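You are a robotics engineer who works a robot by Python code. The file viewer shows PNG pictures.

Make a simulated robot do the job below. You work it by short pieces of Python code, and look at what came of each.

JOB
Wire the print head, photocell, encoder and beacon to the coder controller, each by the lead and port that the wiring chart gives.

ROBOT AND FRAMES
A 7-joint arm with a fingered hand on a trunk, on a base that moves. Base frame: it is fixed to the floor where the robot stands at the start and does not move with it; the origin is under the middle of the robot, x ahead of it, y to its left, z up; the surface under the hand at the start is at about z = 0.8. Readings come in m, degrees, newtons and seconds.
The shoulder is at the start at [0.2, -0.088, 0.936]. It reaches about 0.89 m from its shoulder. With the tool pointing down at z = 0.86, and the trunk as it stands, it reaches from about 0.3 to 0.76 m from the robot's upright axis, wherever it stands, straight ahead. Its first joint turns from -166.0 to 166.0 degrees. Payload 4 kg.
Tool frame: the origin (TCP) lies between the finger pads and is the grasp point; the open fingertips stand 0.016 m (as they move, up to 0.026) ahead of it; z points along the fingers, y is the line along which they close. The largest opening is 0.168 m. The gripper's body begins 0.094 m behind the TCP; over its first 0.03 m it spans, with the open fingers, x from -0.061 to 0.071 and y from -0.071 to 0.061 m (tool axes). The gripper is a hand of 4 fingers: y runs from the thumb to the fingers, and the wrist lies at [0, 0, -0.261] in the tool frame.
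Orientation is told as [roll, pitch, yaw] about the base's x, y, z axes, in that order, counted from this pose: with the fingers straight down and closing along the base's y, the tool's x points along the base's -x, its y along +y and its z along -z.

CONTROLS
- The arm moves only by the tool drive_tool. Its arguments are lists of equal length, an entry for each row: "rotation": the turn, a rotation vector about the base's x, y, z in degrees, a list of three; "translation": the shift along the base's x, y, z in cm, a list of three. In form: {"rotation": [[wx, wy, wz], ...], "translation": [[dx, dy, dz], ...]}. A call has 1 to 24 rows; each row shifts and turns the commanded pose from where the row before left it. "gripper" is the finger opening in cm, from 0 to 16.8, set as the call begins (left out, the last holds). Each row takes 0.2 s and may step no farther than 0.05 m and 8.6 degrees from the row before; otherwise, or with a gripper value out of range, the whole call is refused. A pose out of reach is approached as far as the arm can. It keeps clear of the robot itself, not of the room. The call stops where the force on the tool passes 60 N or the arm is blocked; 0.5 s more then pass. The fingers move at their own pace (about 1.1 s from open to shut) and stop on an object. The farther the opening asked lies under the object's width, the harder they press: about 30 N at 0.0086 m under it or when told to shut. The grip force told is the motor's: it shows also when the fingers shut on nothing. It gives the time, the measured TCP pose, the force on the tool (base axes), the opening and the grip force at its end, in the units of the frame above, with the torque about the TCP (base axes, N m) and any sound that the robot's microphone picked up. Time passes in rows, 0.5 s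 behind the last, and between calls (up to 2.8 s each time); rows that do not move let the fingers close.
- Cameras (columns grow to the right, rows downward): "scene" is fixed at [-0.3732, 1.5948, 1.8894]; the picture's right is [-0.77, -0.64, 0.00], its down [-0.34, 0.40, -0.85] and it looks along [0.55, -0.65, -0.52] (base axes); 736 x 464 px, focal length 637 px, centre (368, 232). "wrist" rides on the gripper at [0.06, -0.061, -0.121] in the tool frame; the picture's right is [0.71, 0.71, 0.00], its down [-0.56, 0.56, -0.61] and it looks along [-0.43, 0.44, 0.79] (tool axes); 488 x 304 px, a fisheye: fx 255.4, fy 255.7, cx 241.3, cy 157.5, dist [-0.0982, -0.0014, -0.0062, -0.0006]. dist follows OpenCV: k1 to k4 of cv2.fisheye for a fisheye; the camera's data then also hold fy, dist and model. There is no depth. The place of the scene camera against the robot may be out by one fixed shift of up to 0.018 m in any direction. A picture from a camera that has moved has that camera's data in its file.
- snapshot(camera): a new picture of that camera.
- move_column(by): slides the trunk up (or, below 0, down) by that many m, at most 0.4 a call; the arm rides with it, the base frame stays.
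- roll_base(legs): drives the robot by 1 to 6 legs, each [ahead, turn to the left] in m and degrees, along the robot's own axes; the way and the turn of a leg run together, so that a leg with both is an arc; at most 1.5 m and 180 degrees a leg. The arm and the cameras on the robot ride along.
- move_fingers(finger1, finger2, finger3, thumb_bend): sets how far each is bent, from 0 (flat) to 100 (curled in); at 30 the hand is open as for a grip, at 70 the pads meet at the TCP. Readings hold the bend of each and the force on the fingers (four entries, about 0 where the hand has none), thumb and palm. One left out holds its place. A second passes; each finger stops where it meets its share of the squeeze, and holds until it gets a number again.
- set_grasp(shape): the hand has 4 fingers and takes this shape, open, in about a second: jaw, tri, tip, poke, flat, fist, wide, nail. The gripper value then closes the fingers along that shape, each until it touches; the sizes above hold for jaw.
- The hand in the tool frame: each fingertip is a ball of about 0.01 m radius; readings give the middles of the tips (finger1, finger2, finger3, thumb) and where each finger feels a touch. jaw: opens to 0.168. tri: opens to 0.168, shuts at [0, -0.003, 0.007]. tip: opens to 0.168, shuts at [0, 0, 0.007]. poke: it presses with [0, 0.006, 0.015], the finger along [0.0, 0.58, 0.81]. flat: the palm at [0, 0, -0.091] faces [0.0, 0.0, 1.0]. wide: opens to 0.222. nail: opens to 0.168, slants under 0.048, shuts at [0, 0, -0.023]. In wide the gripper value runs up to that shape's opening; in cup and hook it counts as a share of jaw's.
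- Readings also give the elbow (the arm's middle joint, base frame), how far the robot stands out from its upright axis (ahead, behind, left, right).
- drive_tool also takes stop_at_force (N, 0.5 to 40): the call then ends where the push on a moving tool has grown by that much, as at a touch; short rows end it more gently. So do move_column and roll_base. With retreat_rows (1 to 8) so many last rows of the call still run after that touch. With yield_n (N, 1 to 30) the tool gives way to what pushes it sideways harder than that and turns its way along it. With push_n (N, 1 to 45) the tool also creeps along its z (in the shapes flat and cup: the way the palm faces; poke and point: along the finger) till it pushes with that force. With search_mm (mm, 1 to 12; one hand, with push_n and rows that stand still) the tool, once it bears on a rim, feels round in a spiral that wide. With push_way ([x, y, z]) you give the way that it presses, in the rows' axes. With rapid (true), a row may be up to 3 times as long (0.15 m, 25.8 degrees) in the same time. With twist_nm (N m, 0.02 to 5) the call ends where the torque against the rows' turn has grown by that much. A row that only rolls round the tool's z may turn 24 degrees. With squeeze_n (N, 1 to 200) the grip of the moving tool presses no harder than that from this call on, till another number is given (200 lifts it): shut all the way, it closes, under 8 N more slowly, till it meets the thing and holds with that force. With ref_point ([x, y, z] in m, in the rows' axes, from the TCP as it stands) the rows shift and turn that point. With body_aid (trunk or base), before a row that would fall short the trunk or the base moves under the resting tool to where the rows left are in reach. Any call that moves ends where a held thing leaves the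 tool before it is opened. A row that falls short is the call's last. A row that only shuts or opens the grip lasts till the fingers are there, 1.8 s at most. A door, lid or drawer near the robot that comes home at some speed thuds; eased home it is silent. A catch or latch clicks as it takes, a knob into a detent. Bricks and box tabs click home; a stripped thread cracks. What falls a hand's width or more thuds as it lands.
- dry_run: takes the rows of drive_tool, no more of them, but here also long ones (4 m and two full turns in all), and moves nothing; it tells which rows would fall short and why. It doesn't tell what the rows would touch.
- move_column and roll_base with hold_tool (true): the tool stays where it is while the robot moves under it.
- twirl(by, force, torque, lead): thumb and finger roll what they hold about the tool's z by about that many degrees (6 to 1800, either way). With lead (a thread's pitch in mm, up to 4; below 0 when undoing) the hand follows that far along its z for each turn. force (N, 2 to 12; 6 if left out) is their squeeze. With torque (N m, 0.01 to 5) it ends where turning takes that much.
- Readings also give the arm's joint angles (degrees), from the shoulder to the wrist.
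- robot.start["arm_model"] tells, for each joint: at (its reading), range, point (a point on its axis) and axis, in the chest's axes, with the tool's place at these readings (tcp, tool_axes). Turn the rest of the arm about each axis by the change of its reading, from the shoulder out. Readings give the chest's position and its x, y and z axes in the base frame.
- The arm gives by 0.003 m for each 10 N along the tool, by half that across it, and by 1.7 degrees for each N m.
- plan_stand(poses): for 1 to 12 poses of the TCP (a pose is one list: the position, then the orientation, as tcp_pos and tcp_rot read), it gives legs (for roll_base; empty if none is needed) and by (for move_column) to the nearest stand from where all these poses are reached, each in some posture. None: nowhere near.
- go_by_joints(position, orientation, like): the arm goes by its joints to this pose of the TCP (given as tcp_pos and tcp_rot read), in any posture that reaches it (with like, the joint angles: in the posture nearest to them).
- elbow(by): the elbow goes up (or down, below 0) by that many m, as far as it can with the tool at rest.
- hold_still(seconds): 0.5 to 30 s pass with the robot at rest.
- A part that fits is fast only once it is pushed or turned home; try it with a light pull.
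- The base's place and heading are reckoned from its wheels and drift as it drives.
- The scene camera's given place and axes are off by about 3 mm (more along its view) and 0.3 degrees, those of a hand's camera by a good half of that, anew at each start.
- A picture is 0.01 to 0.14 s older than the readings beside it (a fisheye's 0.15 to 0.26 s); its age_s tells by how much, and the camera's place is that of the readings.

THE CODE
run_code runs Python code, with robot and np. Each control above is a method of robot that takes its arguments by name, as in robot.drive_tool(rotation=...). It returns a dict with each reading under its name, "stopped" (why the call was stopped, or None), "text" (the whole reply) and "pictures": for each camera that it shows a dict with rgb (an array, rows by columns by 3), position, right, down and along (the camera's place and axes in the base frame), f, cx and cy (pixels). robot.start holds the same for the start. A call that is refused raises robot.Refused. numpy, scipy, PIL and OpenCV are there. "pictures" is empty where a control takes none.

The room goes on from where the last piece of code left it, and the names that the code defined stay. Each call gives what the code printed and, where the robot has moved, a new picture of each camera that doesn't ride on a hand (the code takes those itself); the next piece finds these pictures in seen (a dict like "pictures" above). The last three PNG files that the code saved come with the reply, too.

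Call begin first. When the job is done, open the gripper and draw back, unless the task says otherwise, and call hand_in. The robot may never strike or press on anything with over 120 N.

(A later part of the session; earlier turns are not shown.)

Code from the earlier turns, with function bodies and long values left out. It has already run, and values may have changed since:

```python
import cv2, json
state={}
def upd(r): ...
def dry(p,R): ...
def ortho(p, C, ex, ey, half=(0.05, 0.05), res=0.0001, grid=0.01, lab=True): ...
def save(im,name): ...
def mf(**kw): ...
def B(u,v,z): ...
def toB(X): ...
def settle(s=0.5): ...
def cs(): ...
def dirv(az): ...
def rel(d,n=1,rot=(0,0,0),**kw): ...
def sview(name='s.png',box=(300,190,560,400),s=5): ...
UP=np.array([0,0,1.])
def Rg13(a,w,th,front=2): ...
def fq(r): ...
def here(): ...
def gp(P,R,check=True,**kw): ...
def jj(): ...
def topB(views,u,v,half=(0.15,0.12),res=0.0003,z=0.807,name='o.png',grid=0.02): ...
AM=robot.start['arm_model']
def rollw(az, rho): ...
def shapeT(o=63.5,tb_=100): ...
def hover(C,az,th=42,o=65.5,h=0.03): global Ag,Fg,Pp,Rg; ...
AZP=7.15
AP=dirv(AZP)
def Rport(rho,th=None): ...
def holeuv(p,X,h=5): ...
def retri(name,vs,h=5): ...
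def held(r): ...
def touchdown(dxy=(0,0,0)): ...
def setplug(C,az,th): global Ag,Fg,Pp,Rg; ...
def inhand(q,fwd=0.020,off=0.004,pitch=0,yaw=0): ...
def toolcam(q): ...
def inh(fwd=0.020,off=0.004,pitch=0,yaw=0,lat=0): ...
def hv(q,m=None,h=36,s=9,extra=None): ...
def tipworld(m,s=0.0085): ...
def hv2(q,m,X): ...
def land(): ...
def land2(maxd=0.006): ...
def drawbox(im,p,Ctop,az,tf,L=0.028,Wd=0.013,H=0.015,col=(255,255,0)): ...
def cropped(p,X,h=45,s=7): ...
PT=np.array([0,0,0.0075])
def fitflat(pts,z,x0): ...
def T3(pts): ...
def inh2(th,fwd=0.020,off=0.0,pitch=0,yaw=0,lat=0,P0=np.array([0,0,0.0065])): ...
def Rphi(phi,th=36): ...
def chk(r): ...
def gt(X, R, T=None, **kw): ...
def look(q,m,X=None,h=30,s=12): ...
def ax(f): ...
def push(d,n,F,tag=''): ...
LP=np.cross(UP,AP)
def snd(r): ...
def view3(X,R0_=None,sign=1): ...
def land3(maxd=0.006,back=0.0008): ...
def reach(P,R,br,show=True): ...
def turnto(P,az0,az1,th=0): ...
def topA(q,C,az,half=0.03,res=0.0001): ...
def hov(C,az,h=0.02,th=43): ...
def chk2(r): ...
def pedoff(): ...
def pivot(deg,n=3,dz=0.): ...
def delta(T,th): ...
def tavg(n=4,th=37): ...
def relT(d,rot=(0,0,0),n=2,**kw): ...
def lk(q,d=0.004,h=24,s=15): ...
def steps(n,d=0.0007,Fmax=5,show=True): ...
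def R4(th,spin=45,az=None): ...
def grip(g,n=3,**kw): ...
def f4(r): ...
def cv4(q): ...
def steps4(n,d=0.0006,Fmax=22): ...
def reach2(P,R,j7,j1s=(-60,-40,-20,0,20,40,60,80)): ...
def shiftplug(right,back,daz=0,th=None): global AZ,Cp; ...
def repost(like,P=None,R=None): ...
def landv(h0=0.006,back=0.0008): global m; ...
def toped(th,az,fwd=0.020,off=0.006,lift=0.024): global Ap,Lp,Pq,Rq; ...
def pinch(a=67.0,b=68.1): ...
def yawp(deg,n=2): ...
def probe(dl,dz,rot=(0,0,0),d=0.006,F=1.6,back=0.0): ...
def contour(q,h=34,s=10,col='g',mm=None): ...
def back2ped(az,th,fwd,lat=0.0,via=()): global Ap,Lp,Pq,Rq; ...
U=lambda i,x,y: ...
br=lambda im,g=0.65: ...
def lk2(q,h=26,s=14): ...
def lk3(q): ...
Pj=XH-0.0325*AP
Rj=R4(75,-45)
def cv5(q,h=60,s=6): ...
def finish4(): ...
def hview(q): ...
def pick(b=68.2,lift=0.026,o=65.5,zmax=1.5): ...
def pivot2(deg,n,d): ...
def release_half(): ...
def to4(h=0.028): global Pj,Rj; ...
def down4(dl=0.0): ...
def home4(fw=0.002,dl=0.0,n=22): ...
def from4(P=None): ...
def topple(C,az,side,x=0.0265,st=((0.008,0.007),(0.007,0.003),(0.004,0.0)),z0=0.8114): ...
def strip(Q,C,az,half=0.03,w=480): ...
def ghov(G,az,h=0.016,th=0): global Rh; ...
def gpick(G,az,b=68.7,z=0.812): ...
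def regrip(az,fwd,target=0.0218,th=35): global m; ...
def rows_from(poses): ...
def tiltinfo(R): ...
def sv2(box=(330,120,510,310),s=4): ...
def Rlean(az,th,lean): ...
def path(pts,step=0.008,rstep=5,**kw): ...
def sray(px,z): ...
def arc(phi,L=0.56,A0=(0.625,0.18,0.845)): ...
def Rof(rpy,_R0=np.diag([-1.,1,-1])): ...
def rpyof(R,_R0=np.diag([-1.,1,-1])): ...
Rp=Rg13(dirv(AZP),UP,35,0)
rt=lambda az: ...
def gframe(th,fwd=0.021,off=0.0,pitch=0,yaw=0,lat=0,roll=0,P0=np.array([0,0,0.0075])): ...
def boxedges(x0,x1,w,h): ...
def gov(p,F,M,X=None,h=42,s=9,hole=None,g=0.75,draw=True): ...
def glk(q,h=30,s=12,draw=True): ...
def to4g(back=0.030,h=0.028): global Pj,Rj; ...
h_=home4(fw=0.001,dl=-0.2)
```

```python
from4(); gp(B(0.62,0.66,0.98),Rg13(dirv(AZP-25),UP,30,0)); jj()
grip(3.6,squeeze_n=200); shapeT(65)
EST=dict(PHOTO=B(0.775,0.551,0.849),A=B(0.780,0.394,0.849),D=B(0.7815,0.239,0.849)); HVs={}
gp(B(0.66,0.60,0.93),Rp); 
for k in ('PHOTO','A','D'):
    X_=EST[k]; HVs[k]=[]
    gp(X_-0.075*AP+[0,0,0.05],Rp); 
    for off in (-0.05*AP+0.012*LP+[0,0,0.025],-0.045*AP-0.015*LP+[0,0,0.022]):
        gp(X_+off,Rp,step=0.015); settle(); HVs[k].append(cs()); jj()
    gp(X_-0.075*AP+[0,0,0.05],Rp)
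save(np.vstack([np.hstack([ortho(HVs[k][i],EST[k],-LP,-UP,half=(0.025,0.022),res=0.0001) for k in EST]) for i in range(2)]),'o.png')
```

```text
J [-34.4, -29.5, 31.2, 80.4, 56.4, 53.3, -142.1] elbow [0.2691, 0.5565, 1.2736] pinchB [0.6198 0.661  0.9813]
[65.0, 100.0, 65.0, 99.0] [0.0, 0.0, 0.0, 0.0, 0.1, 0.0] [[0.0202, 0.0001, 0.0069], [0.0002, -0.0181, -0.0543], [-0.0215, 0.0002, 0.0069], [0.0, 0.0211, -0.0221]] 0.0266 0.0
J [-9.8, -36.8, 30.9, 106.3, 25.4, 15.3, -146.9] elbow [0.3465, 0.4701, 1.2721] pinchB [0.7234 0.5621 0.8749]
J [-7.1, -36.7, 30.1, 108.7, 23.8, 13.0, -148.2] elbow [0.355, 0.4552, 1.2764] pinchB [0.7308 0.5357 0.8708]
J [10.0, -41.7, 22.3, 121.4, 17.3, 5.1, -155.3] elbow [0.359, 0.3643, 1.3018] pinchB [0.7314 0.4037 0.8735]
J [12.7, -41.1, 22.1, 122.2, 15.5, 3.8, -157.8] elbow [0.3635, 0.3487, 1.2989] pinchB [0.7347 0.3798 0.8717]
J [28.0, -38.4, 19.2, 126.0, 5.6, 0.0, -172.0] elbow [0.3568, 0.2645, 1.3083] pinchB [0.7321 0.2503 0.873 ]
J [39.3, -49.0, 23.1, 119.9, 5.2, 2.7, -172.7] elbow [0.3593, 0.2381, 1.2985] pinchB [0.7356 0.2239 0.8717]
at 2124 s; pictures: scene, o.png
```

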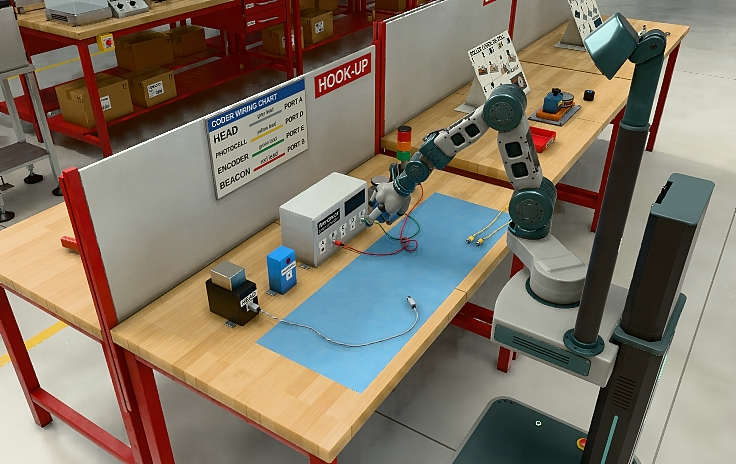

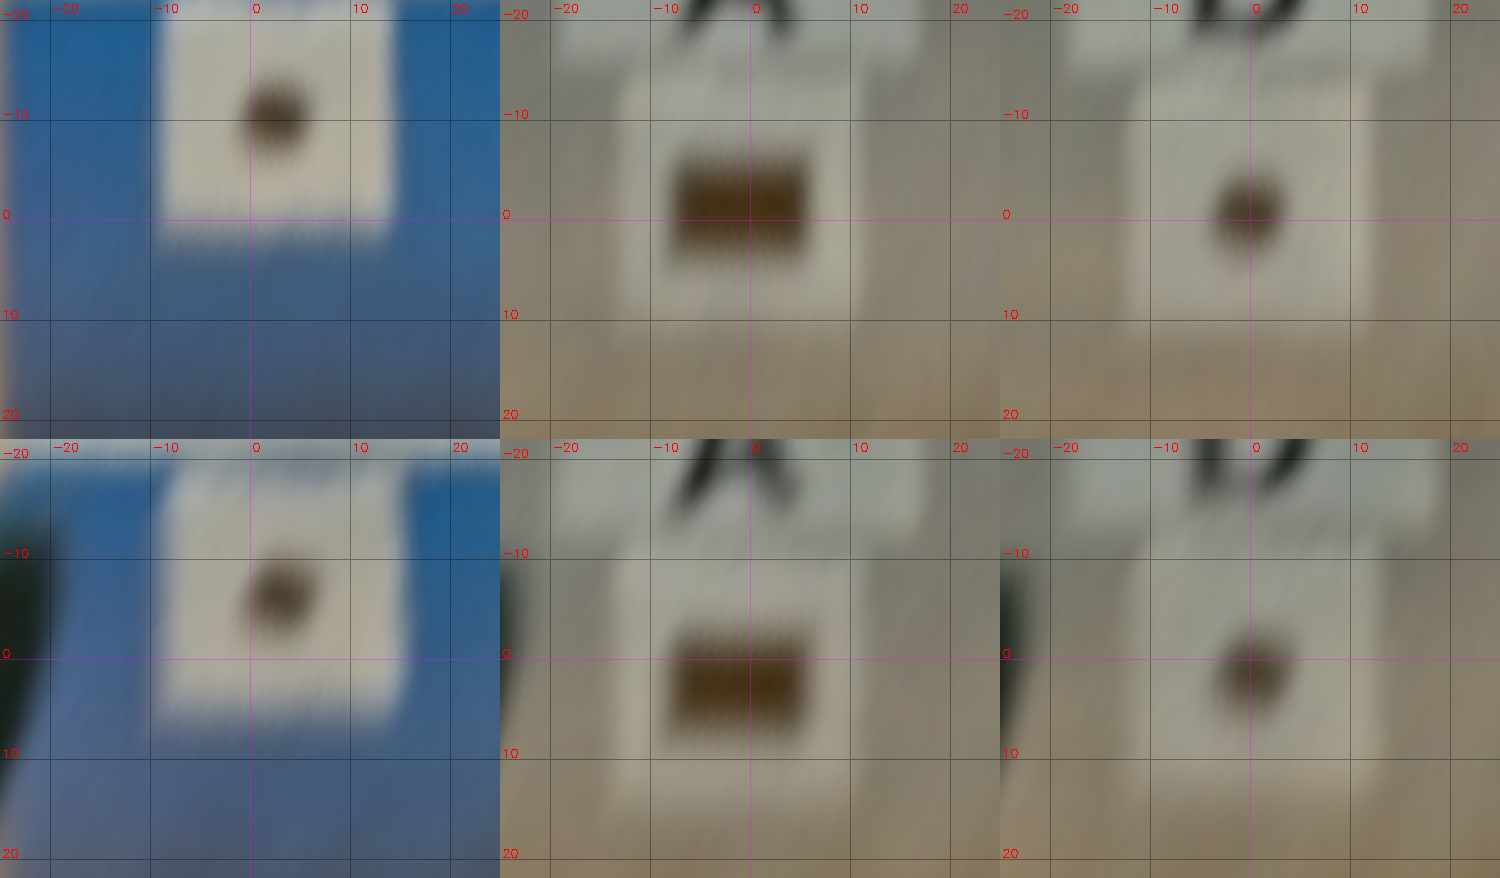

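```python
XA=B(0.780,0.395,0.8487); XD=B(0.7815,0.239,0.849); XPH=B(0.7786,0.551,0.849)
gp(B(0.62,0.20,0.95),Rg13(dirv(345),UP,15,0)); gp(B(0.50,0.08,0.92),Rg13(dirv(290),UP,0,0)); jj()
Y1=B(0.472,0.039,0.807)
Rh=Rg13(dirv(277),UP,0,0); gp(Y1+[0,0,0.045],Rh); settle(); qa=cs(); gp(Y1+[0,0,0.024],Rh,step=0.01); settle(); qb=cs(); jj()
save(br(np.hstack([topA(qa,Y1,277,0.05,0.000125),topA(qb,Y1,277,0.05,0.000125)])),'c.png')
sview('s.png',box=(400,180,560,290),s=7);
```

```text
J [48.4, -32.7, -1.2, 128.7, -0.4, 52.4, -118.7] elbow [0.2416, 0.1771, 1.3353] pinchB [0.5009 0.0798 0.9207]
J [52.1, -28.6, 11.4, 136.3, -0.4, 32.5, -113.6] elbow [0.2893, 0.143, 1.3195] pinchB [0.4701 0.0411 0.8316]
at 2131 s; pictures: scene, c.png, s.png
```

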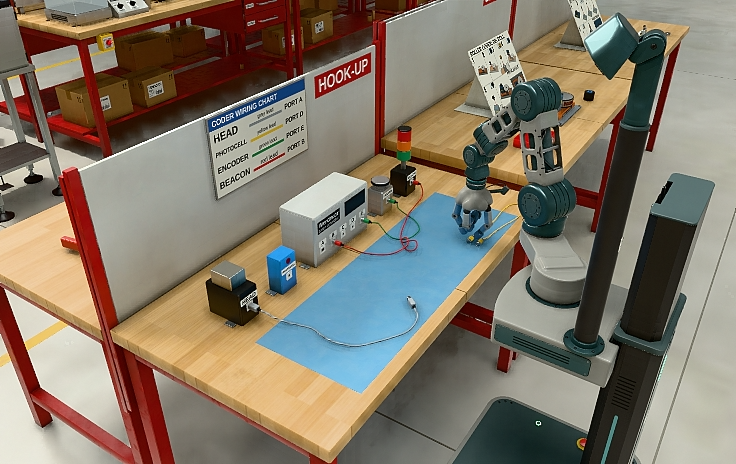

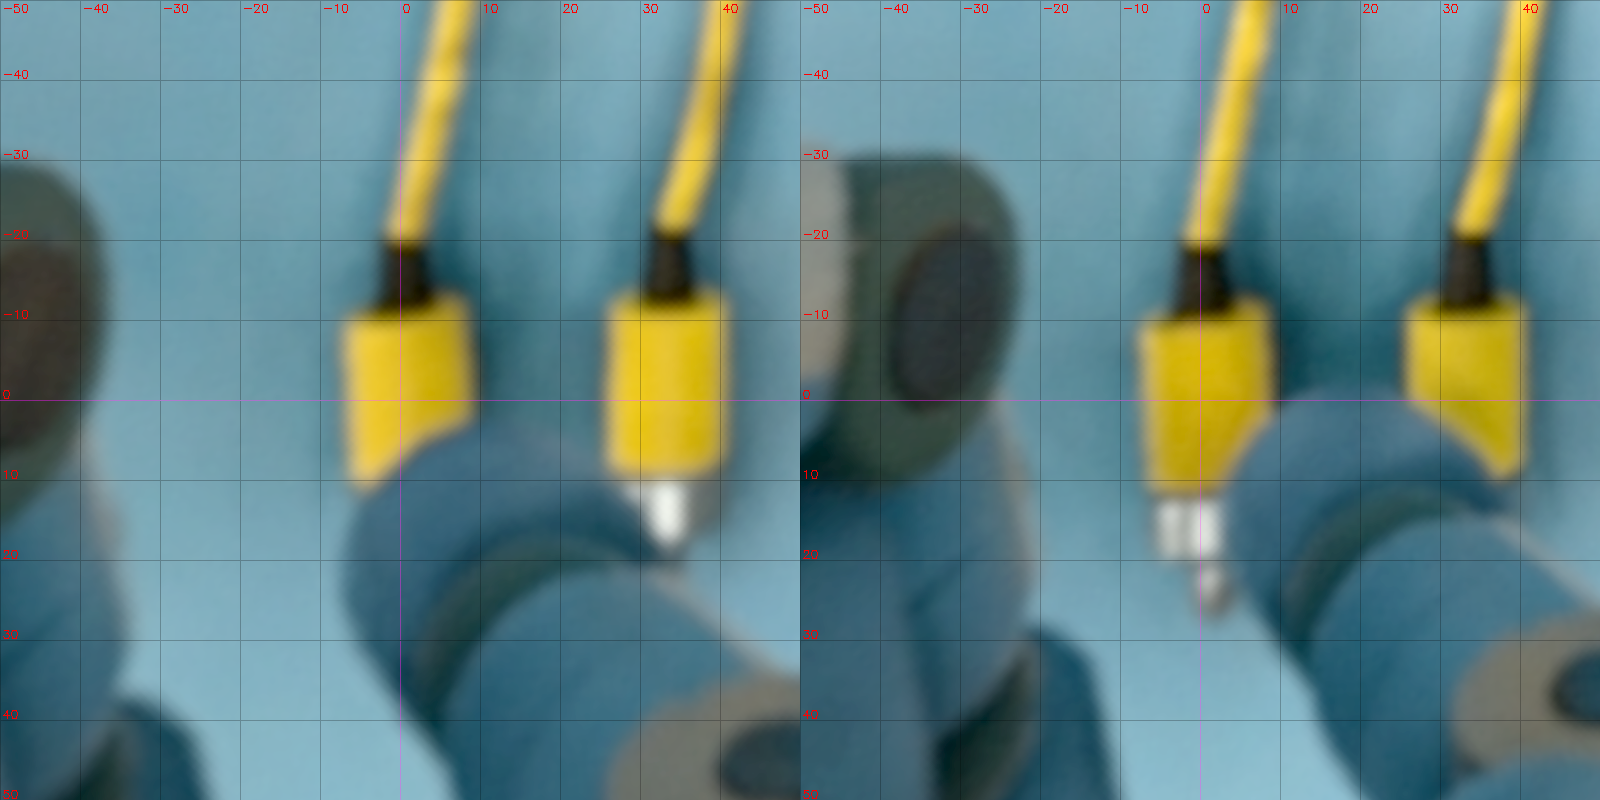

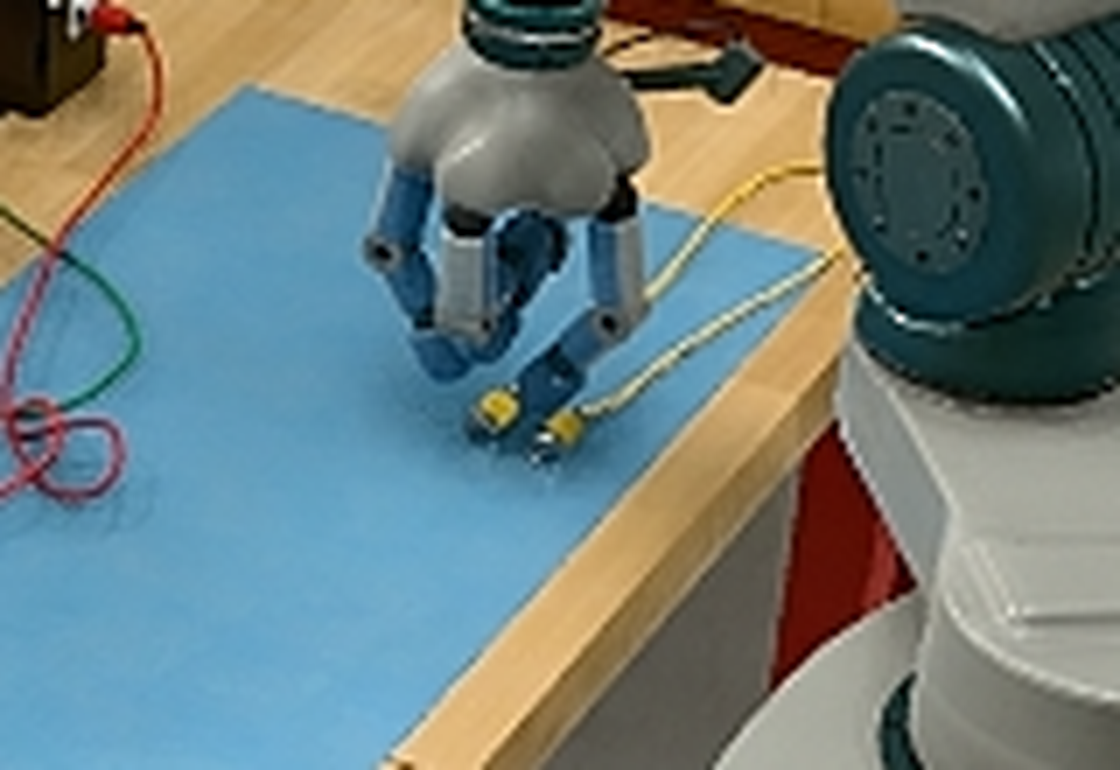

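```python
Y1=Y1+0.0008*rt(277); Y2=Y1+0.0327*rt(277)+0.001*dirv(277)
Rg=Rh; Ag=dirv(277); Pp=Y1-0.002*Ag; Pp[2]=0.8105
mf(finger1=66.3,finger3=66.3)
gp(Pp+[0,0,0.012],Rg,step=0.006); r=rel([0,0,-0.007],n=7,stop_at_force=1.6); fq(r); land3(0.007,0.0005); qa=cs()
save(cv5(qa),'c.png')
```

```text
t=2134.1 f1=(18.3,7.3) f3=(-17.3,6.7) F=0.2,0.1 oth=0.0,0.0 grip=0.2 ext=[0.0, -0.4, -0.4] touch=None,None 
t=2136.9 f1=(18.3,7.3) f3=(-17.3,6.7) F=0.5,0.1 oth=0.0,0.0 grip=0.8 ext=[0.1, -0.7, 1.3] touch=[0.0191, 0.0031, 0.0142],None stopped in row 11: the force on the tool changed by as much as was asked; the commanded pose now lies on the row's line, as far along as the tool got
t=2137.6 f1=(18.3,7.3) f3=(-17.3,6.7) F=0.3,0.0 oth=0.0,0.0 grip=0.4 ext=[0.5, 0.5, 0.3] touch=[0.0192, 0.0032, 0.0141],None 
t=2138.2 f1=(17.3,6.6) f3=(-17.3,6.7) F=0.0,0.1 oth=0.0,0.0 grip=0.1 ext=[1.1, 1.1, -0.9] touch=None,None 
landed [-0.5 -1.2  1.9]
at 2138 s; pictures: scene, c.png
```

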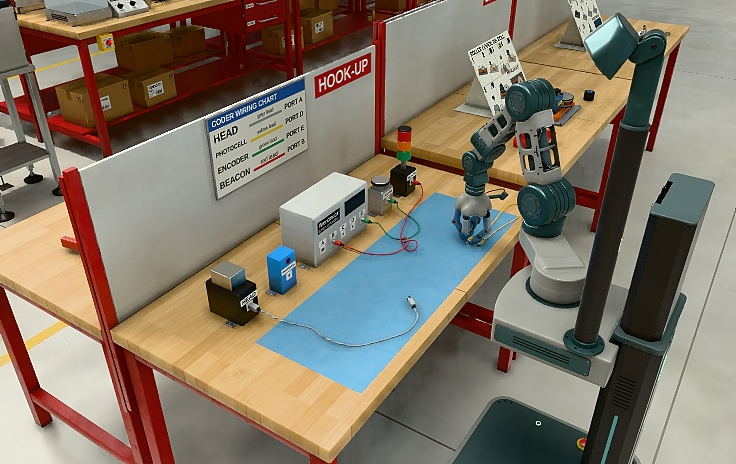

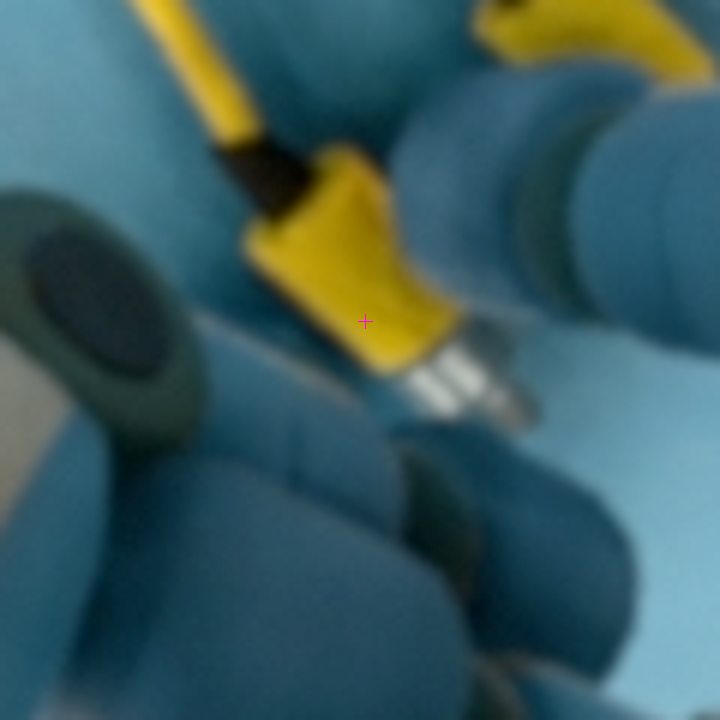

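```python
r=mf(finger1=67.0,finger3=66.8); fq(r); land3(0.003,0.0005)
r=mf(finger1=67.4,finger3=67.4); fq(r); r=mf(finger1=68.2,finger3=68.2); fq(r)
r=rel([0,0,0.004],n=2); fq(r); qa=cs()
if min(r['finger forces'][0],r['finger forces'][2])>0.4: r=rel([0,0,0.04],n=4); fq(r)
qb=cs(); save(np.hstack([cv5(qa),cv5(qb)]),'c.png')
```

```text
t=2139.1 f1=(15.3,6.6) f3=(-17.3,6.7) F=0.1,0.0 oth=0.0,0.0 grip=0.5 ext=[-1.0, 0.1, 0.2] touch=None,None 
t=2140.7 f1=(15.3,6.6) f3=(-17.3,6.7) F=0.4,0.5 oth=0.0,0.0 grip=0.3 ext=[-1.5, 0.0, 0.5] touch=[0.0129, 0.0043, 0.0155],[-0.0185, 0.0059, 0.0182] stopped in row 5: the force on the tool changed by as much as was asked; the commanded pose now lies on the row's line, as far along as the tool got
t=2141.4 f1=(16.4,7.1) f3=(-17.3,6.7) F=0.2,0.4 oth=0.0,0.0 grip=0.5 ext=[0.9, 0.0, -0.6] touch=None,[-0.0187, 0.0062, 0.018] 
t=2142.0 f1=(16.4,7.1) f3=(-17.3,6.7) F=0.1,0.1 oth=0.1,0.1 grip=0.1 ext=[-0.4, -0.1, -0.4] touch=None,None 
landed [0.  0.3 1.5]
t=2142.9 f1=(16.4,7.1) f3=(-15.7,7.3) F=0.1,0.0 oth=0.1,0.1 grip=0.0 ext=[0.3, 0.2, -0.4] touch=None,None 
t=2144.1 f1=(14.1,7.0) f3=(-14.3,6.8) F=2.6,2.9 oth=0.1,0.1 grip=3.0 ext=[1.1, -0.6, 1.0] touch=[0.0066, 0.0003, 0.0097],[-0.0074, 0.0002, 0.0098] 
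t=2144.9 f1=(14.1,7.0) f3=(-14.3,6.8) F=2.5,2.6 oth=0.1,0.1 grip=2.8 ext=[0.0, 0.4, 0.5] touch=[0.0073, -0.0001, 0.0108],[-0.007, 0.0006, 0.0101] 
t=2146.1 f1=(14.1,7.0) f3=(-14.3,6.8) F=2.4,2.5 oth=0.0,0.0 grip=2.7 ext=[0.0, 0.6, -0.3] touch=[0.0074, -0.0001, 0.0093],[-0.0066, -0.0003, 0.0098]
at 2146 s; pictures: scene, c.png
```

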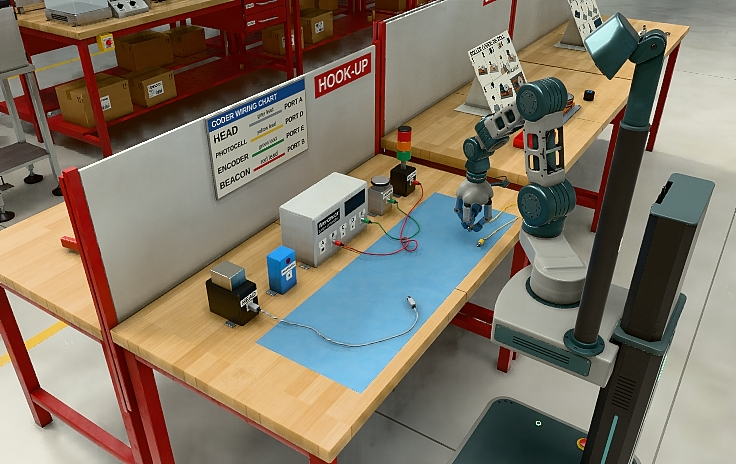

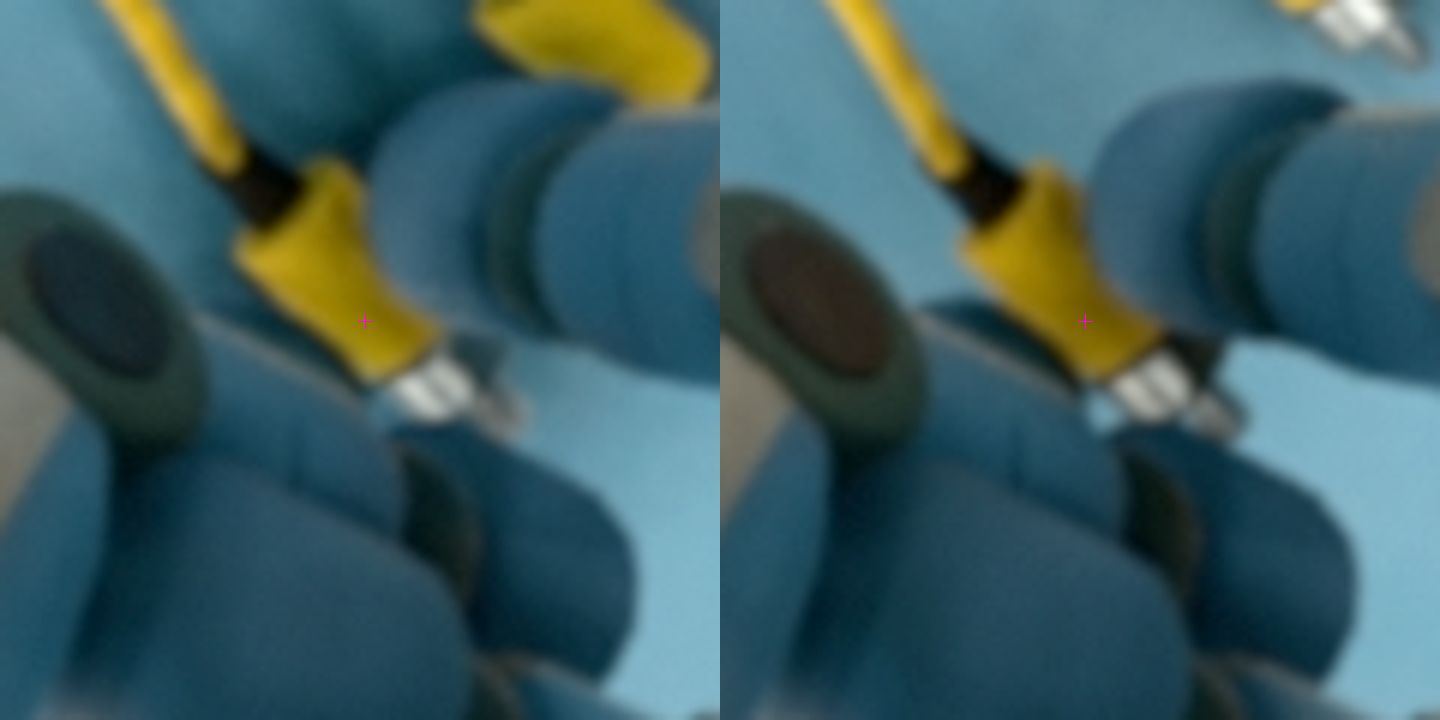

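```python
r=path([(B(0.50,0.12,0.865),Rg13(dirv(265),UP,0,0)),(B(0.51,0.27,0.865),Rg13(dirv(235),UP,0,0)),(B(0.52,0.30,0.86),Rg13(dirv(195),UP,0,0)),(B(0.535,0.28,0.845),Rg13(dirv(160),UP,0,0)),(B(0.535,0.275,0.822),Rg13(dirv(160),UP,0,0))],step=0.015,rstep=6); chk2(r); jj()
r=rel([0,0,-0.012],n=12,stop_at_force=1.6); fq(r); jj(); qa=cs(); Y1=here().copy(); Y1[2]=0.807
r=rel([0,0,0.0005]); r=mf(finger1=65.3,finger3=65.3); fq(r); settle(); qb=cs()
rel([0,0,0.05],n=4); settle()
save(np.hstack([cv5(qa),cv5(qb)]),'c.png')
sview('s.png',box=(360,190,540,330),s=6);
```

```text
stopped stopped in row 21: the held thing left the tool; the commanded pose is now the measured one
t=2150.6 f1=(13.2,6.4) f3=(-13.1,7.7) F=0.0,0.1 oth=0.0,0.0 grip=0.0 ext=[0.5, -0.2, 0.3] touch=None,None stopped in row 21: the held thing left the tool; the commanded pose is now the measured one
Traceback (most recent call last):
  File "code313", line 1, in <module>
    r=path([(B(0.50,0.12,0.865),Rg13(dirv(265),UP,0,0)),(B(0.51,0.27,0.865),Rg13(dirv(235),UP,0,0)),(B(0.52,0.30,0.86),Rg13(dirv(195),UP,0,0)),(B(0.535,0.28,0.845),Rg13(dirv(160),UP,0,0)),(B(0.535,0.275,0.822),Rg13(dirv(160),UP,0,0))],step=0.015,rstep=6); chk2(r); jj()
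                                                                                                                                                                                                                                                                ~~~~^^^
  File "code125", line 10, in chk2
    if min(r['finger forces'][0],r['finger forces'][2])<0.4: raise RuntimeError('grip lost')
                                                             ^^^^^^^^^^^^^^^^^^^^^^^^^^^^^^^
RuntimeError: grip lost
at 2151 s; pictures: scene
```

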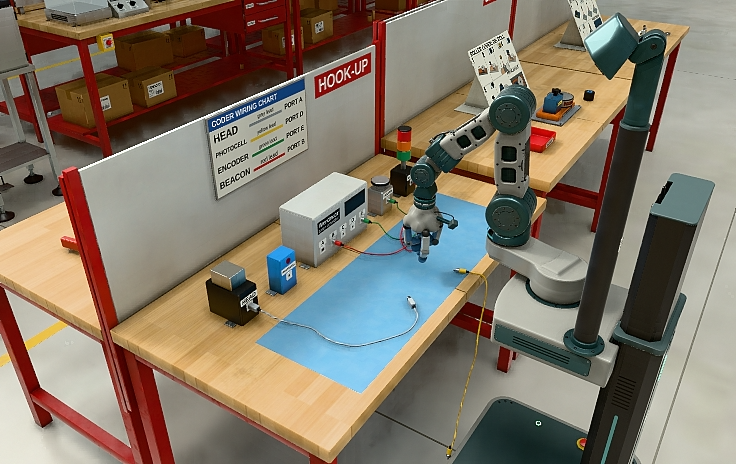

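```python
jj(); sc=sview('s.png',box=(420,240,540,464),s=5); print(sray((461,271),0.807),sray((484,277),0.802)); q=cs()
topB([q],0.42,0.24,half=(0.10,0.10),res=0.00025,z=0.807,name='o.png')
save(cv2.resize(q['rgb'],None,fx=2,fy=2,interpolation=cv2.INTER_CUBIC),'w.png'); print(state['r']['text'])
```

```text
J [13.6, -23.4, -1.7, 143.5, -0.1, 37.9, -28.7] elbow [0.2812, 0.2794, 1.3374] pinchB [0.5129 0.2793 0.8645]
[0.4268 0.1919 0.807 ] [0.3601 0.1759 0.802 ]
t: 2150.6
tcp_pos: [0.4774, 0.3364, 0.872]
tcp_rot: [0.2, -0.1, -44.9]
force: [0.5, -0.2, 0.3]
moment: [-0.03, -0.01, -0.01]
gripper_width: 0.0236
grip_force: 0.0
shape: fingers
bend: [68.0, 100.0, 68.0, 99.0]
finger forces: [0.0, 0.0, 0.1, 0.0, 0.0, 0.0]
fingertips: [[0.0132, -0.0009, 0.0064], [0.0002, -0.0181, -0.0543], [-0.0131, 0.0011, 0.0077], [0.0, 0.0211, -0.0221]]
joint angles: [13.6, -23.4, -1.7, 143.5, -0.1, 37.9, -28.7]
elbow: [0.2812, 0.2794, 1.3374]
joints allow a turn about the tool's z of: [230.0, -150.0]
trunk travel left (down, up): [-0.556, 0.034]
robot x, y, heading: [0.0264, 0.2838, 6.6]
stands out: [0.512, 0.255, 0.267, 0.267]
chest position: [0.028, 0.2835, 1.0718]
chest axes: [[0.9936, 0.1131, -0.0001], [-0.1131, 0.9936, -0.0003], [0.0, 0.0003, 1.0]]
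stopped in row 21: the held thing left the tool; the commanded pose is now the measured one
at 2154 s; pictures: s.png, o.png, w.png
```

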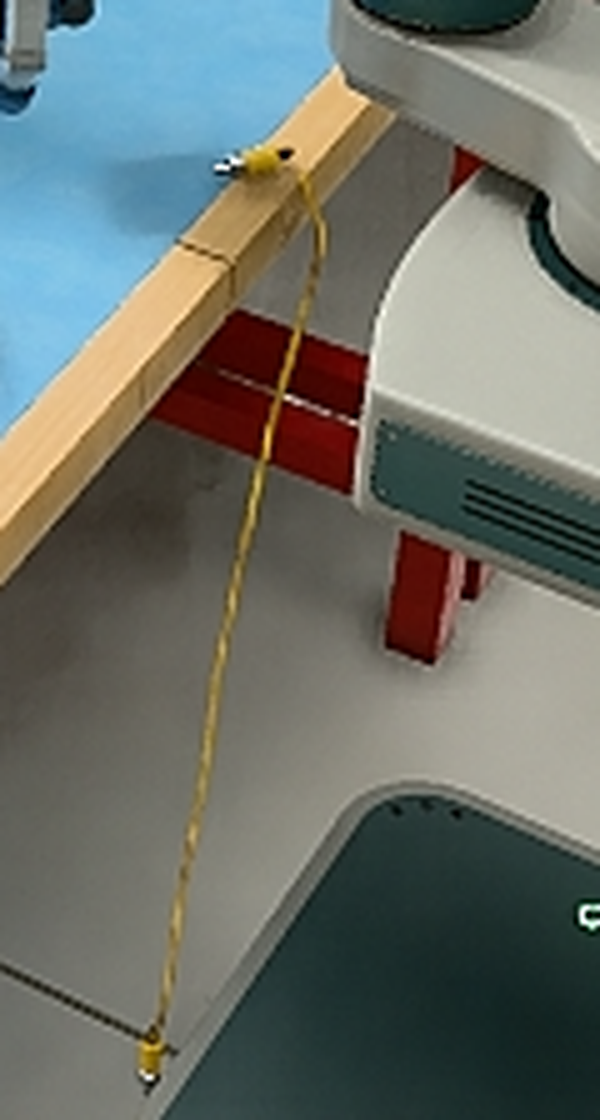

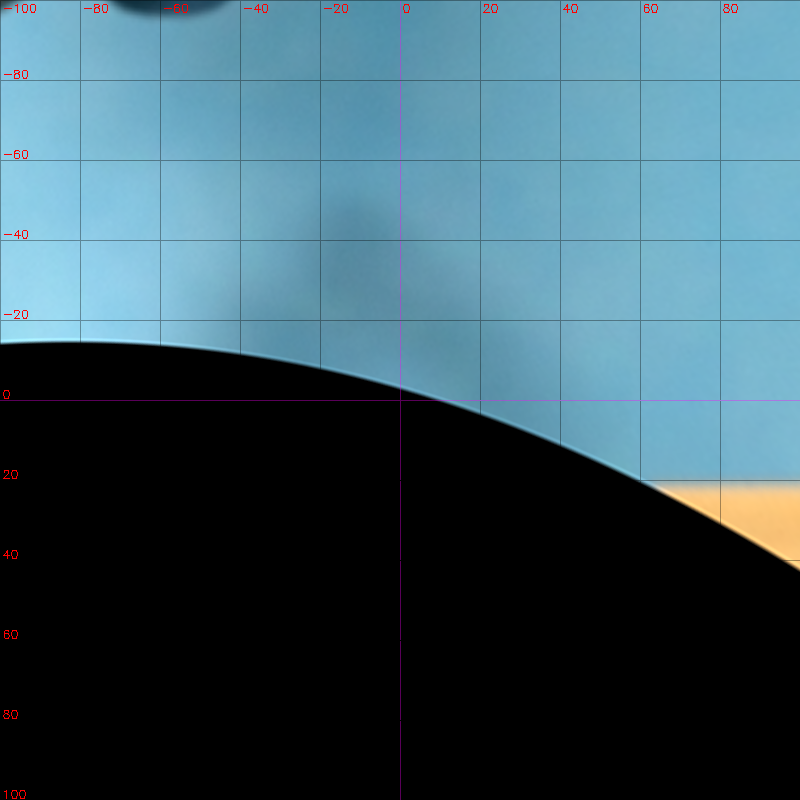

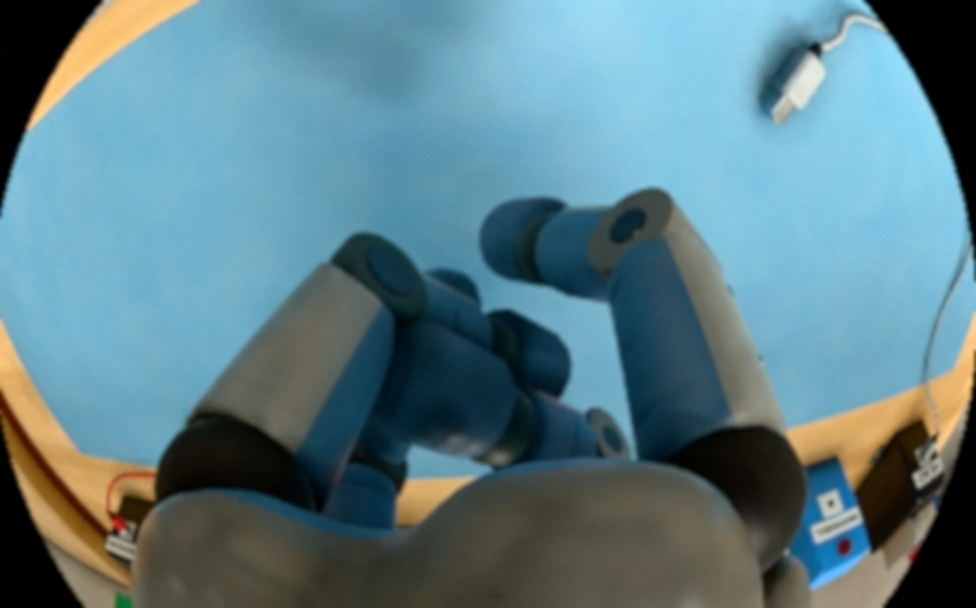

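```python
def ymask(im):
    h=cv2.cvtColor(np.ascontiguousarray(im),cv2.COLOR_RGB2HSV); return ((h[...,0]>=20)&(h[...,0]<=33)&(h[...,1]>175)&(h[...,2]>90)).astype(np.uint8)
def ybody(q,C,az=6.6,half=0.045,res=0.00025):
    im=ortho(q,C,-np.cross(UP,dirv(az)),-dirv(az),half=(half,half),res=res,grid=None)
    mk=cv2.morphologyEx(ymask(im),cv2.MORPH_OPEN,cv2.getStructuringElement(cv2.MORPH_ELLIPSE,(33,33)))
    if mk.sum()<400: return None,0
    y,x=np.nonzero(mk); n=mk.shape[0]/2
    return np.array(C)+(x.mean()-n)*res*(-np.cross(UP,dirv(az)))+(y.mean()-n)*res*(-dirv(az)),mk.sum()*res*res*1e6
old=sc['rgb'][262:284,455:490].astype(float); sc=robot.snapshot(camera='scene')['pictures']['scene']; new=sc['rgb'][262:284,455:490].astype(float)
sh=cv2.phaseCorrelate(old[...,2],new[...,2]); df=np.abs(old-new).mean(); print(sh,df)
Y1=B(0.387,0.19,0.806); Rh=Rg13(dirv(232),UP,0,0)
r=path([(Y1+[0,0,0.05],Rh),(Y1+[0,0,0.032],Rh)],step=0.04,rstep=8); mf(finger1=64,finger3=64); qa=cs(); ca,aa=ybody(qa,Y1); settle(0.7); qb=cs(); cb,ab=ybody(qb,Y1); jj()
print(None if ca is None else toB(ca),aa,None if cb is None else toB(cb),ab)
save(br(np.hstack([topA(qa,Y1,232,0.05,0.000125),topA(qb,Y1,232,0.05,0.000125)])),'c.png')
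save(cv2.resize(np.hstack([old,new]).astype(np.uint8),None,fx=16,fy=16,interpolation=cv2.INTER_CUBIC),'s.png')
```

```text
((0.1921985142860123, -0.1508669231046369), 0.7649909967866922) 15.403463203463204
J [69.8, -87.5, 1.3, 147.8, -0.2, 31.0, -27.5] elbow [0.2026, 0.1621, 1.335] pinchB [0.3872 0.1894 0.8372]
None 0 None 0
at 2160 s; pictures: scene, c.png, s.png
```

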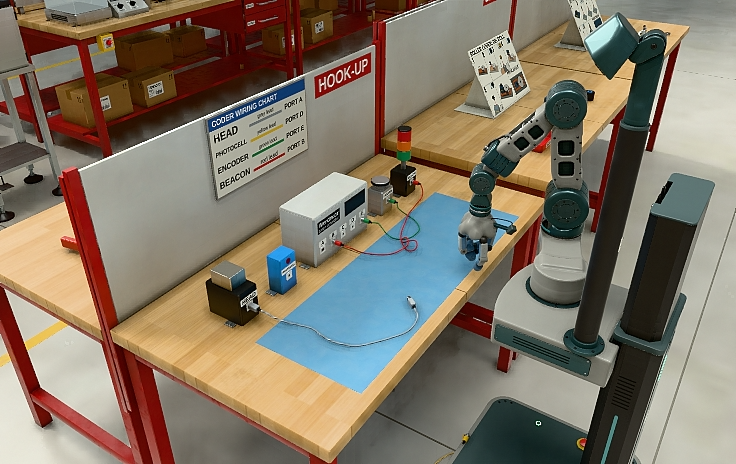

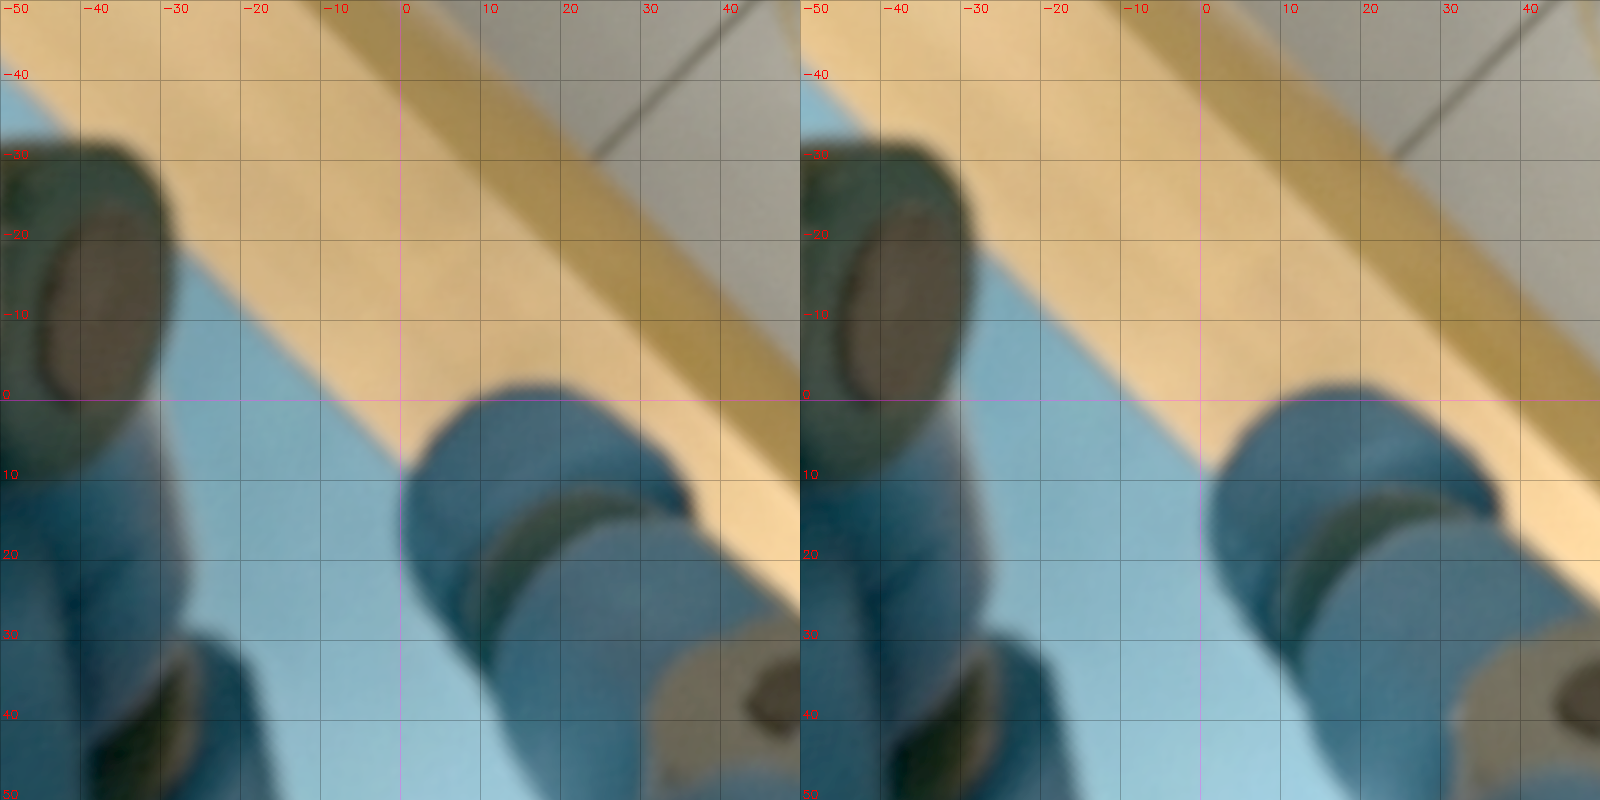

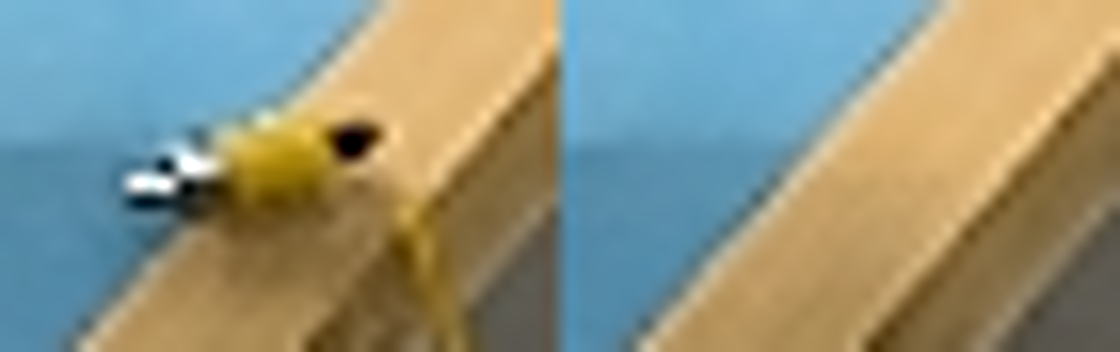

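```python
print(state['r']['text'].split('\n')[-3:])
sc=sview('s.png',box=(400,370,560,464),s=9)
Rd=Rlean(232,0,-25)
print(dry(B(0.37,0.30,0.92)-Rd@PT,Rd).split('\n')[0])
gp(B(0.39,0.20,0.90),Rh)
try: gp(B(0.38,0.33,0.92),Rlean(262,0,-22))
except Exception as e: print(e)
settle(); q=cs(); jj(); save(cv2.resize(q['rgb'],None,fx=3,fy=3,interpolation=cv2.INTER_CUBIC),'w.png')
```

```text
['stands out: [0.386, 0.255, 0.267, 0.267]', 'chest position: [0.028, 0.2832, 1.072]', 'chest axes: [[0.9936, 0.1131, 0.0], [-0.1131, 0.9936, 0.0], [0.0, 0.0, 1.0]]']
every row is in reach
J [50.0, -79.2, 8.5, 122.8, -26.1, 65.6, -24.4] elbow [0.2691, 0.2219, 1.3274] pinchB [0.3801 0.3291 0.9189]
at 2164 s; pictures: scene, s.png, w.png
```

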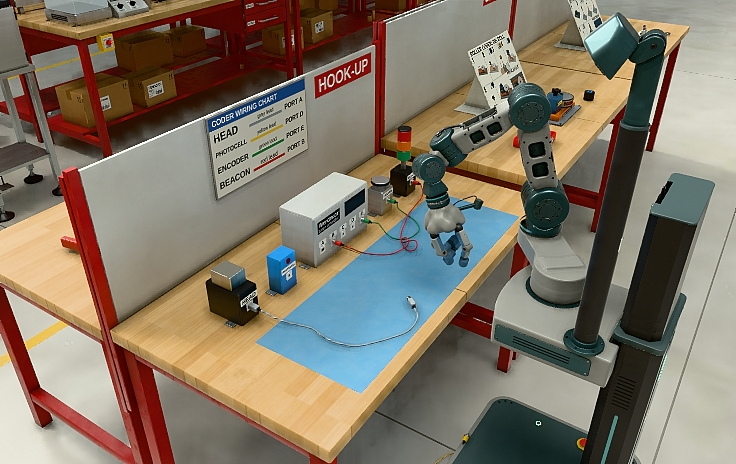

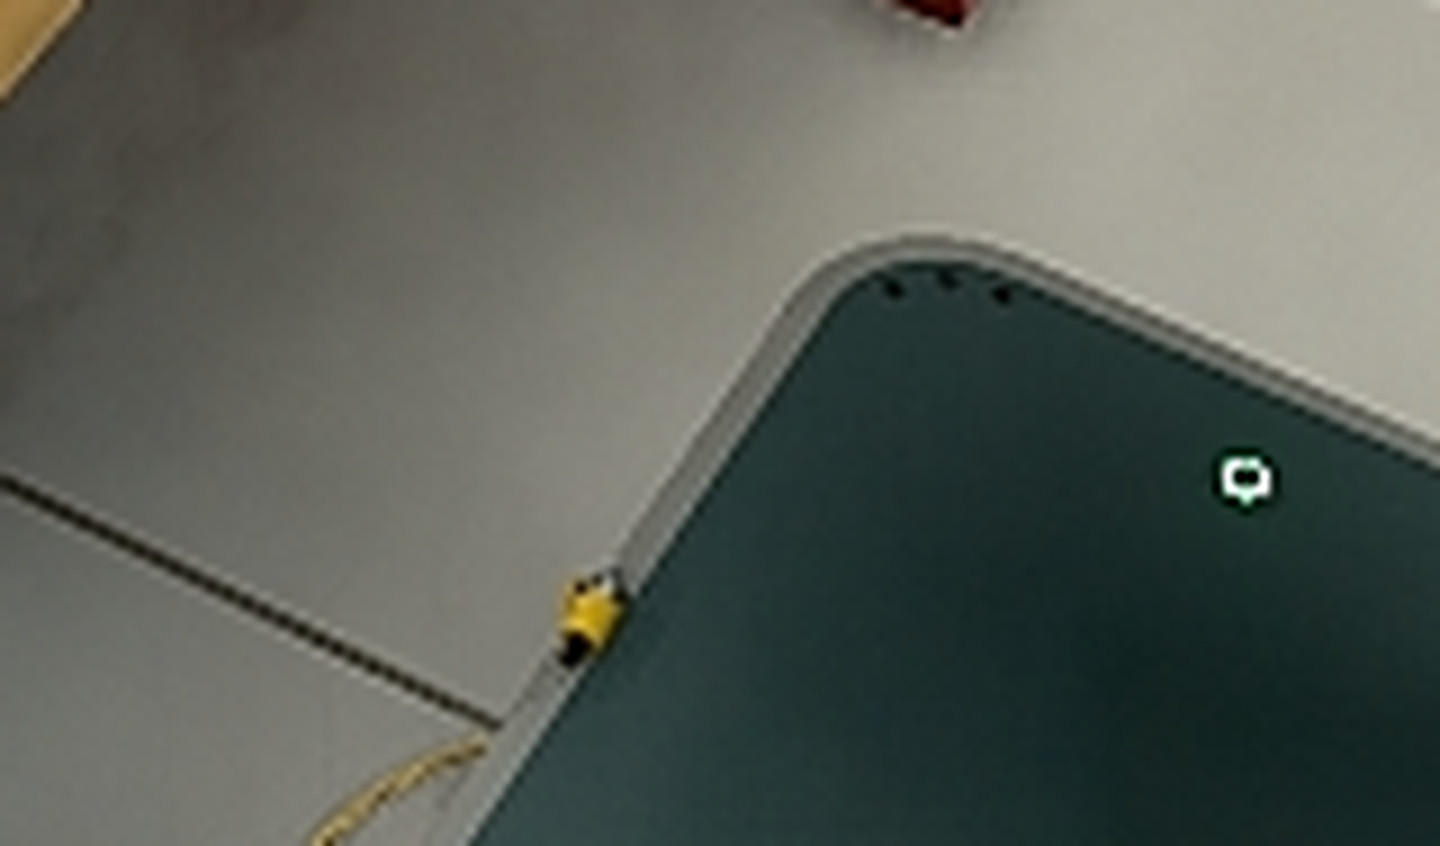

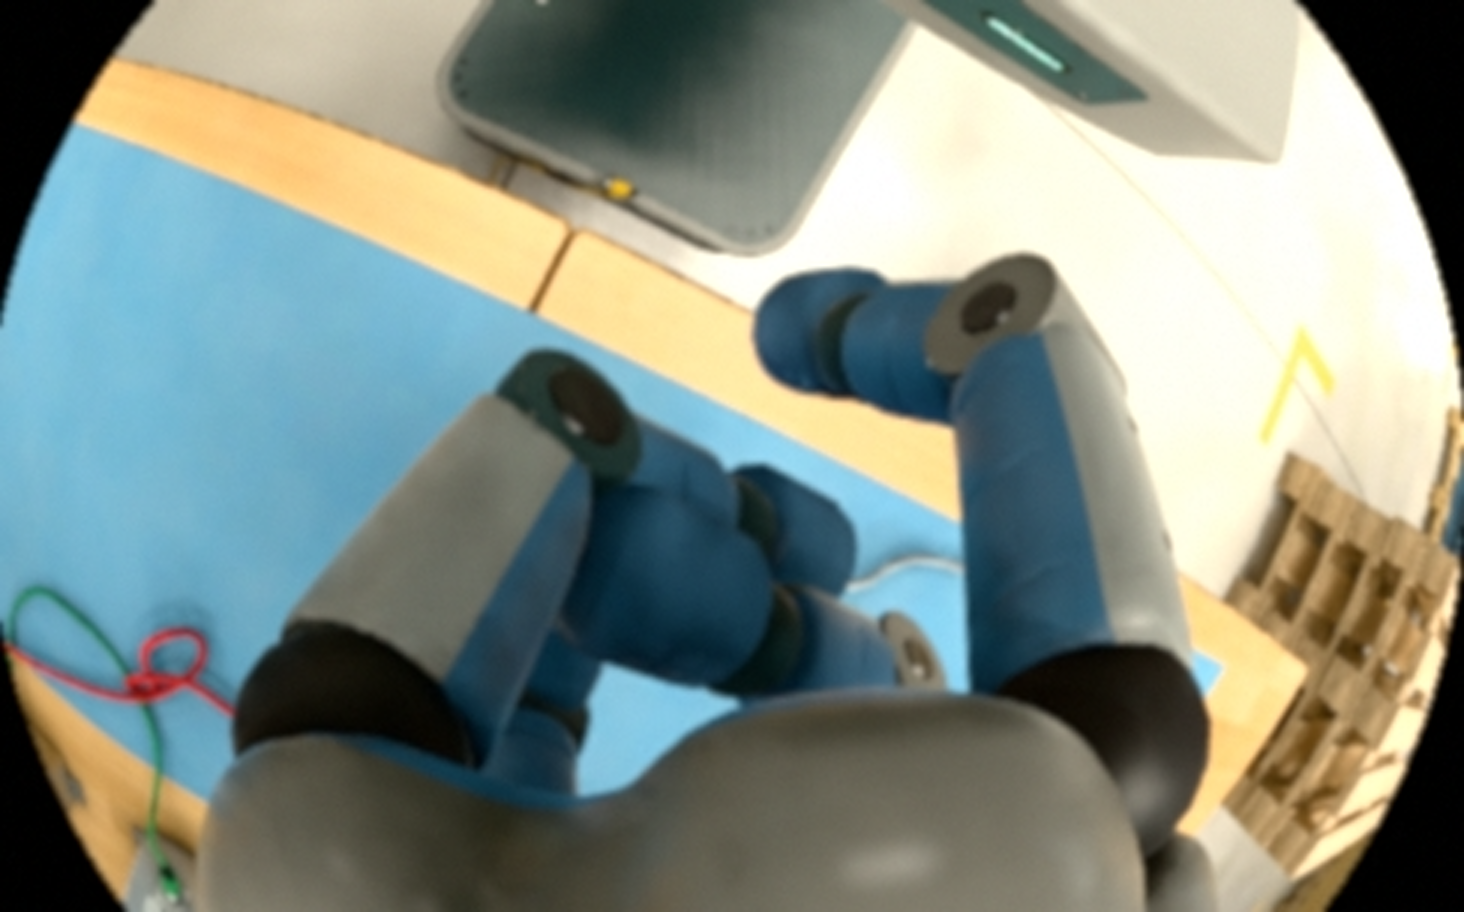

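```python
print('leg',sray((505,371),0.0),'plug on rim',[np.round(sray((465.5,438),z),3) for z in (0.15,0.2,0.25,0.3)],'cord',sray((445,457),0.002))
print('other leg',sray((45,427),0.0))
BASE0=(0.0264,0.2838,6.6)
gp(B(0.45,0.30,0.95),Rg13(dirv(262),UP,0,0)); jj()
r=upd(robot.roll_base(legs=[[-0.32,0]])); print(r['text'])
sc=sview('s.png',box=(380,300,640,464),s=6)
```

```text
leg [ 0.4096 -0.3249  0.    ] plug on rim [array([0.348, 0.205, 0.15 ]), array([0.332, 0.246, 0.2  ]), array([0.317, 0.287, 0.25 ]), array([0.301, 0.328, 0.3  ])] cord [0.4171 0.2021 0.002 ]
other leg [1.7438 0.9065 0.    ]
J [53.7, -87.7, -4.3, 125.6, 0.0, 58.9, -41.7] elbow [0.2127, 0.1783, 1.3383] pinchB [0.4501 0.2989 0.9495]
t: 2167.2
tcp_pos: [0.096, 0.3131, 0.9583]
tcp_rot: [-0.2, 0.0, -7.8]
force: [-0.6, 0.4, 0.0]
moment: [-0.01, 0.03, 0.02]
gripper_width: 0.0276
grip_force: 0.1
shape: fingers
bend: [64.0, 100.0, 64.0, 99.0]
finger forces: [0.0, 0.0, 0.0, 0.0, 0.0, 0.0]
fingertips: [[0.0221, -0.0003, 0.0074], [0.0002, -0.0181, -0.0543], [-0.0222, -0.0003, 0.0074], [0.0, 0.0211, -0.0221]]
joint angles: [53.6, -87.8, -4.4, 125.5, 0.2, 59.0, -41.7]
elbow: [-0.1067, 0.1424, 1.3357]
trunk travel left (down, up): [-0.556, 0.034]
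robot x, y, heading: [-0.2887, 0.2484, 6.7]
stands out: [0.462, 0.259, 0.267, 0.267]
chest position: [-0.2892, 0.2474, 1.073]
chest axes: [[0.9937, 0.1125, -0.0005], [-0.1125, 0.9937, 0.0], [0.0005, 0.0, 1.0]]
at 2168 s; pictures: scene, s.png
```

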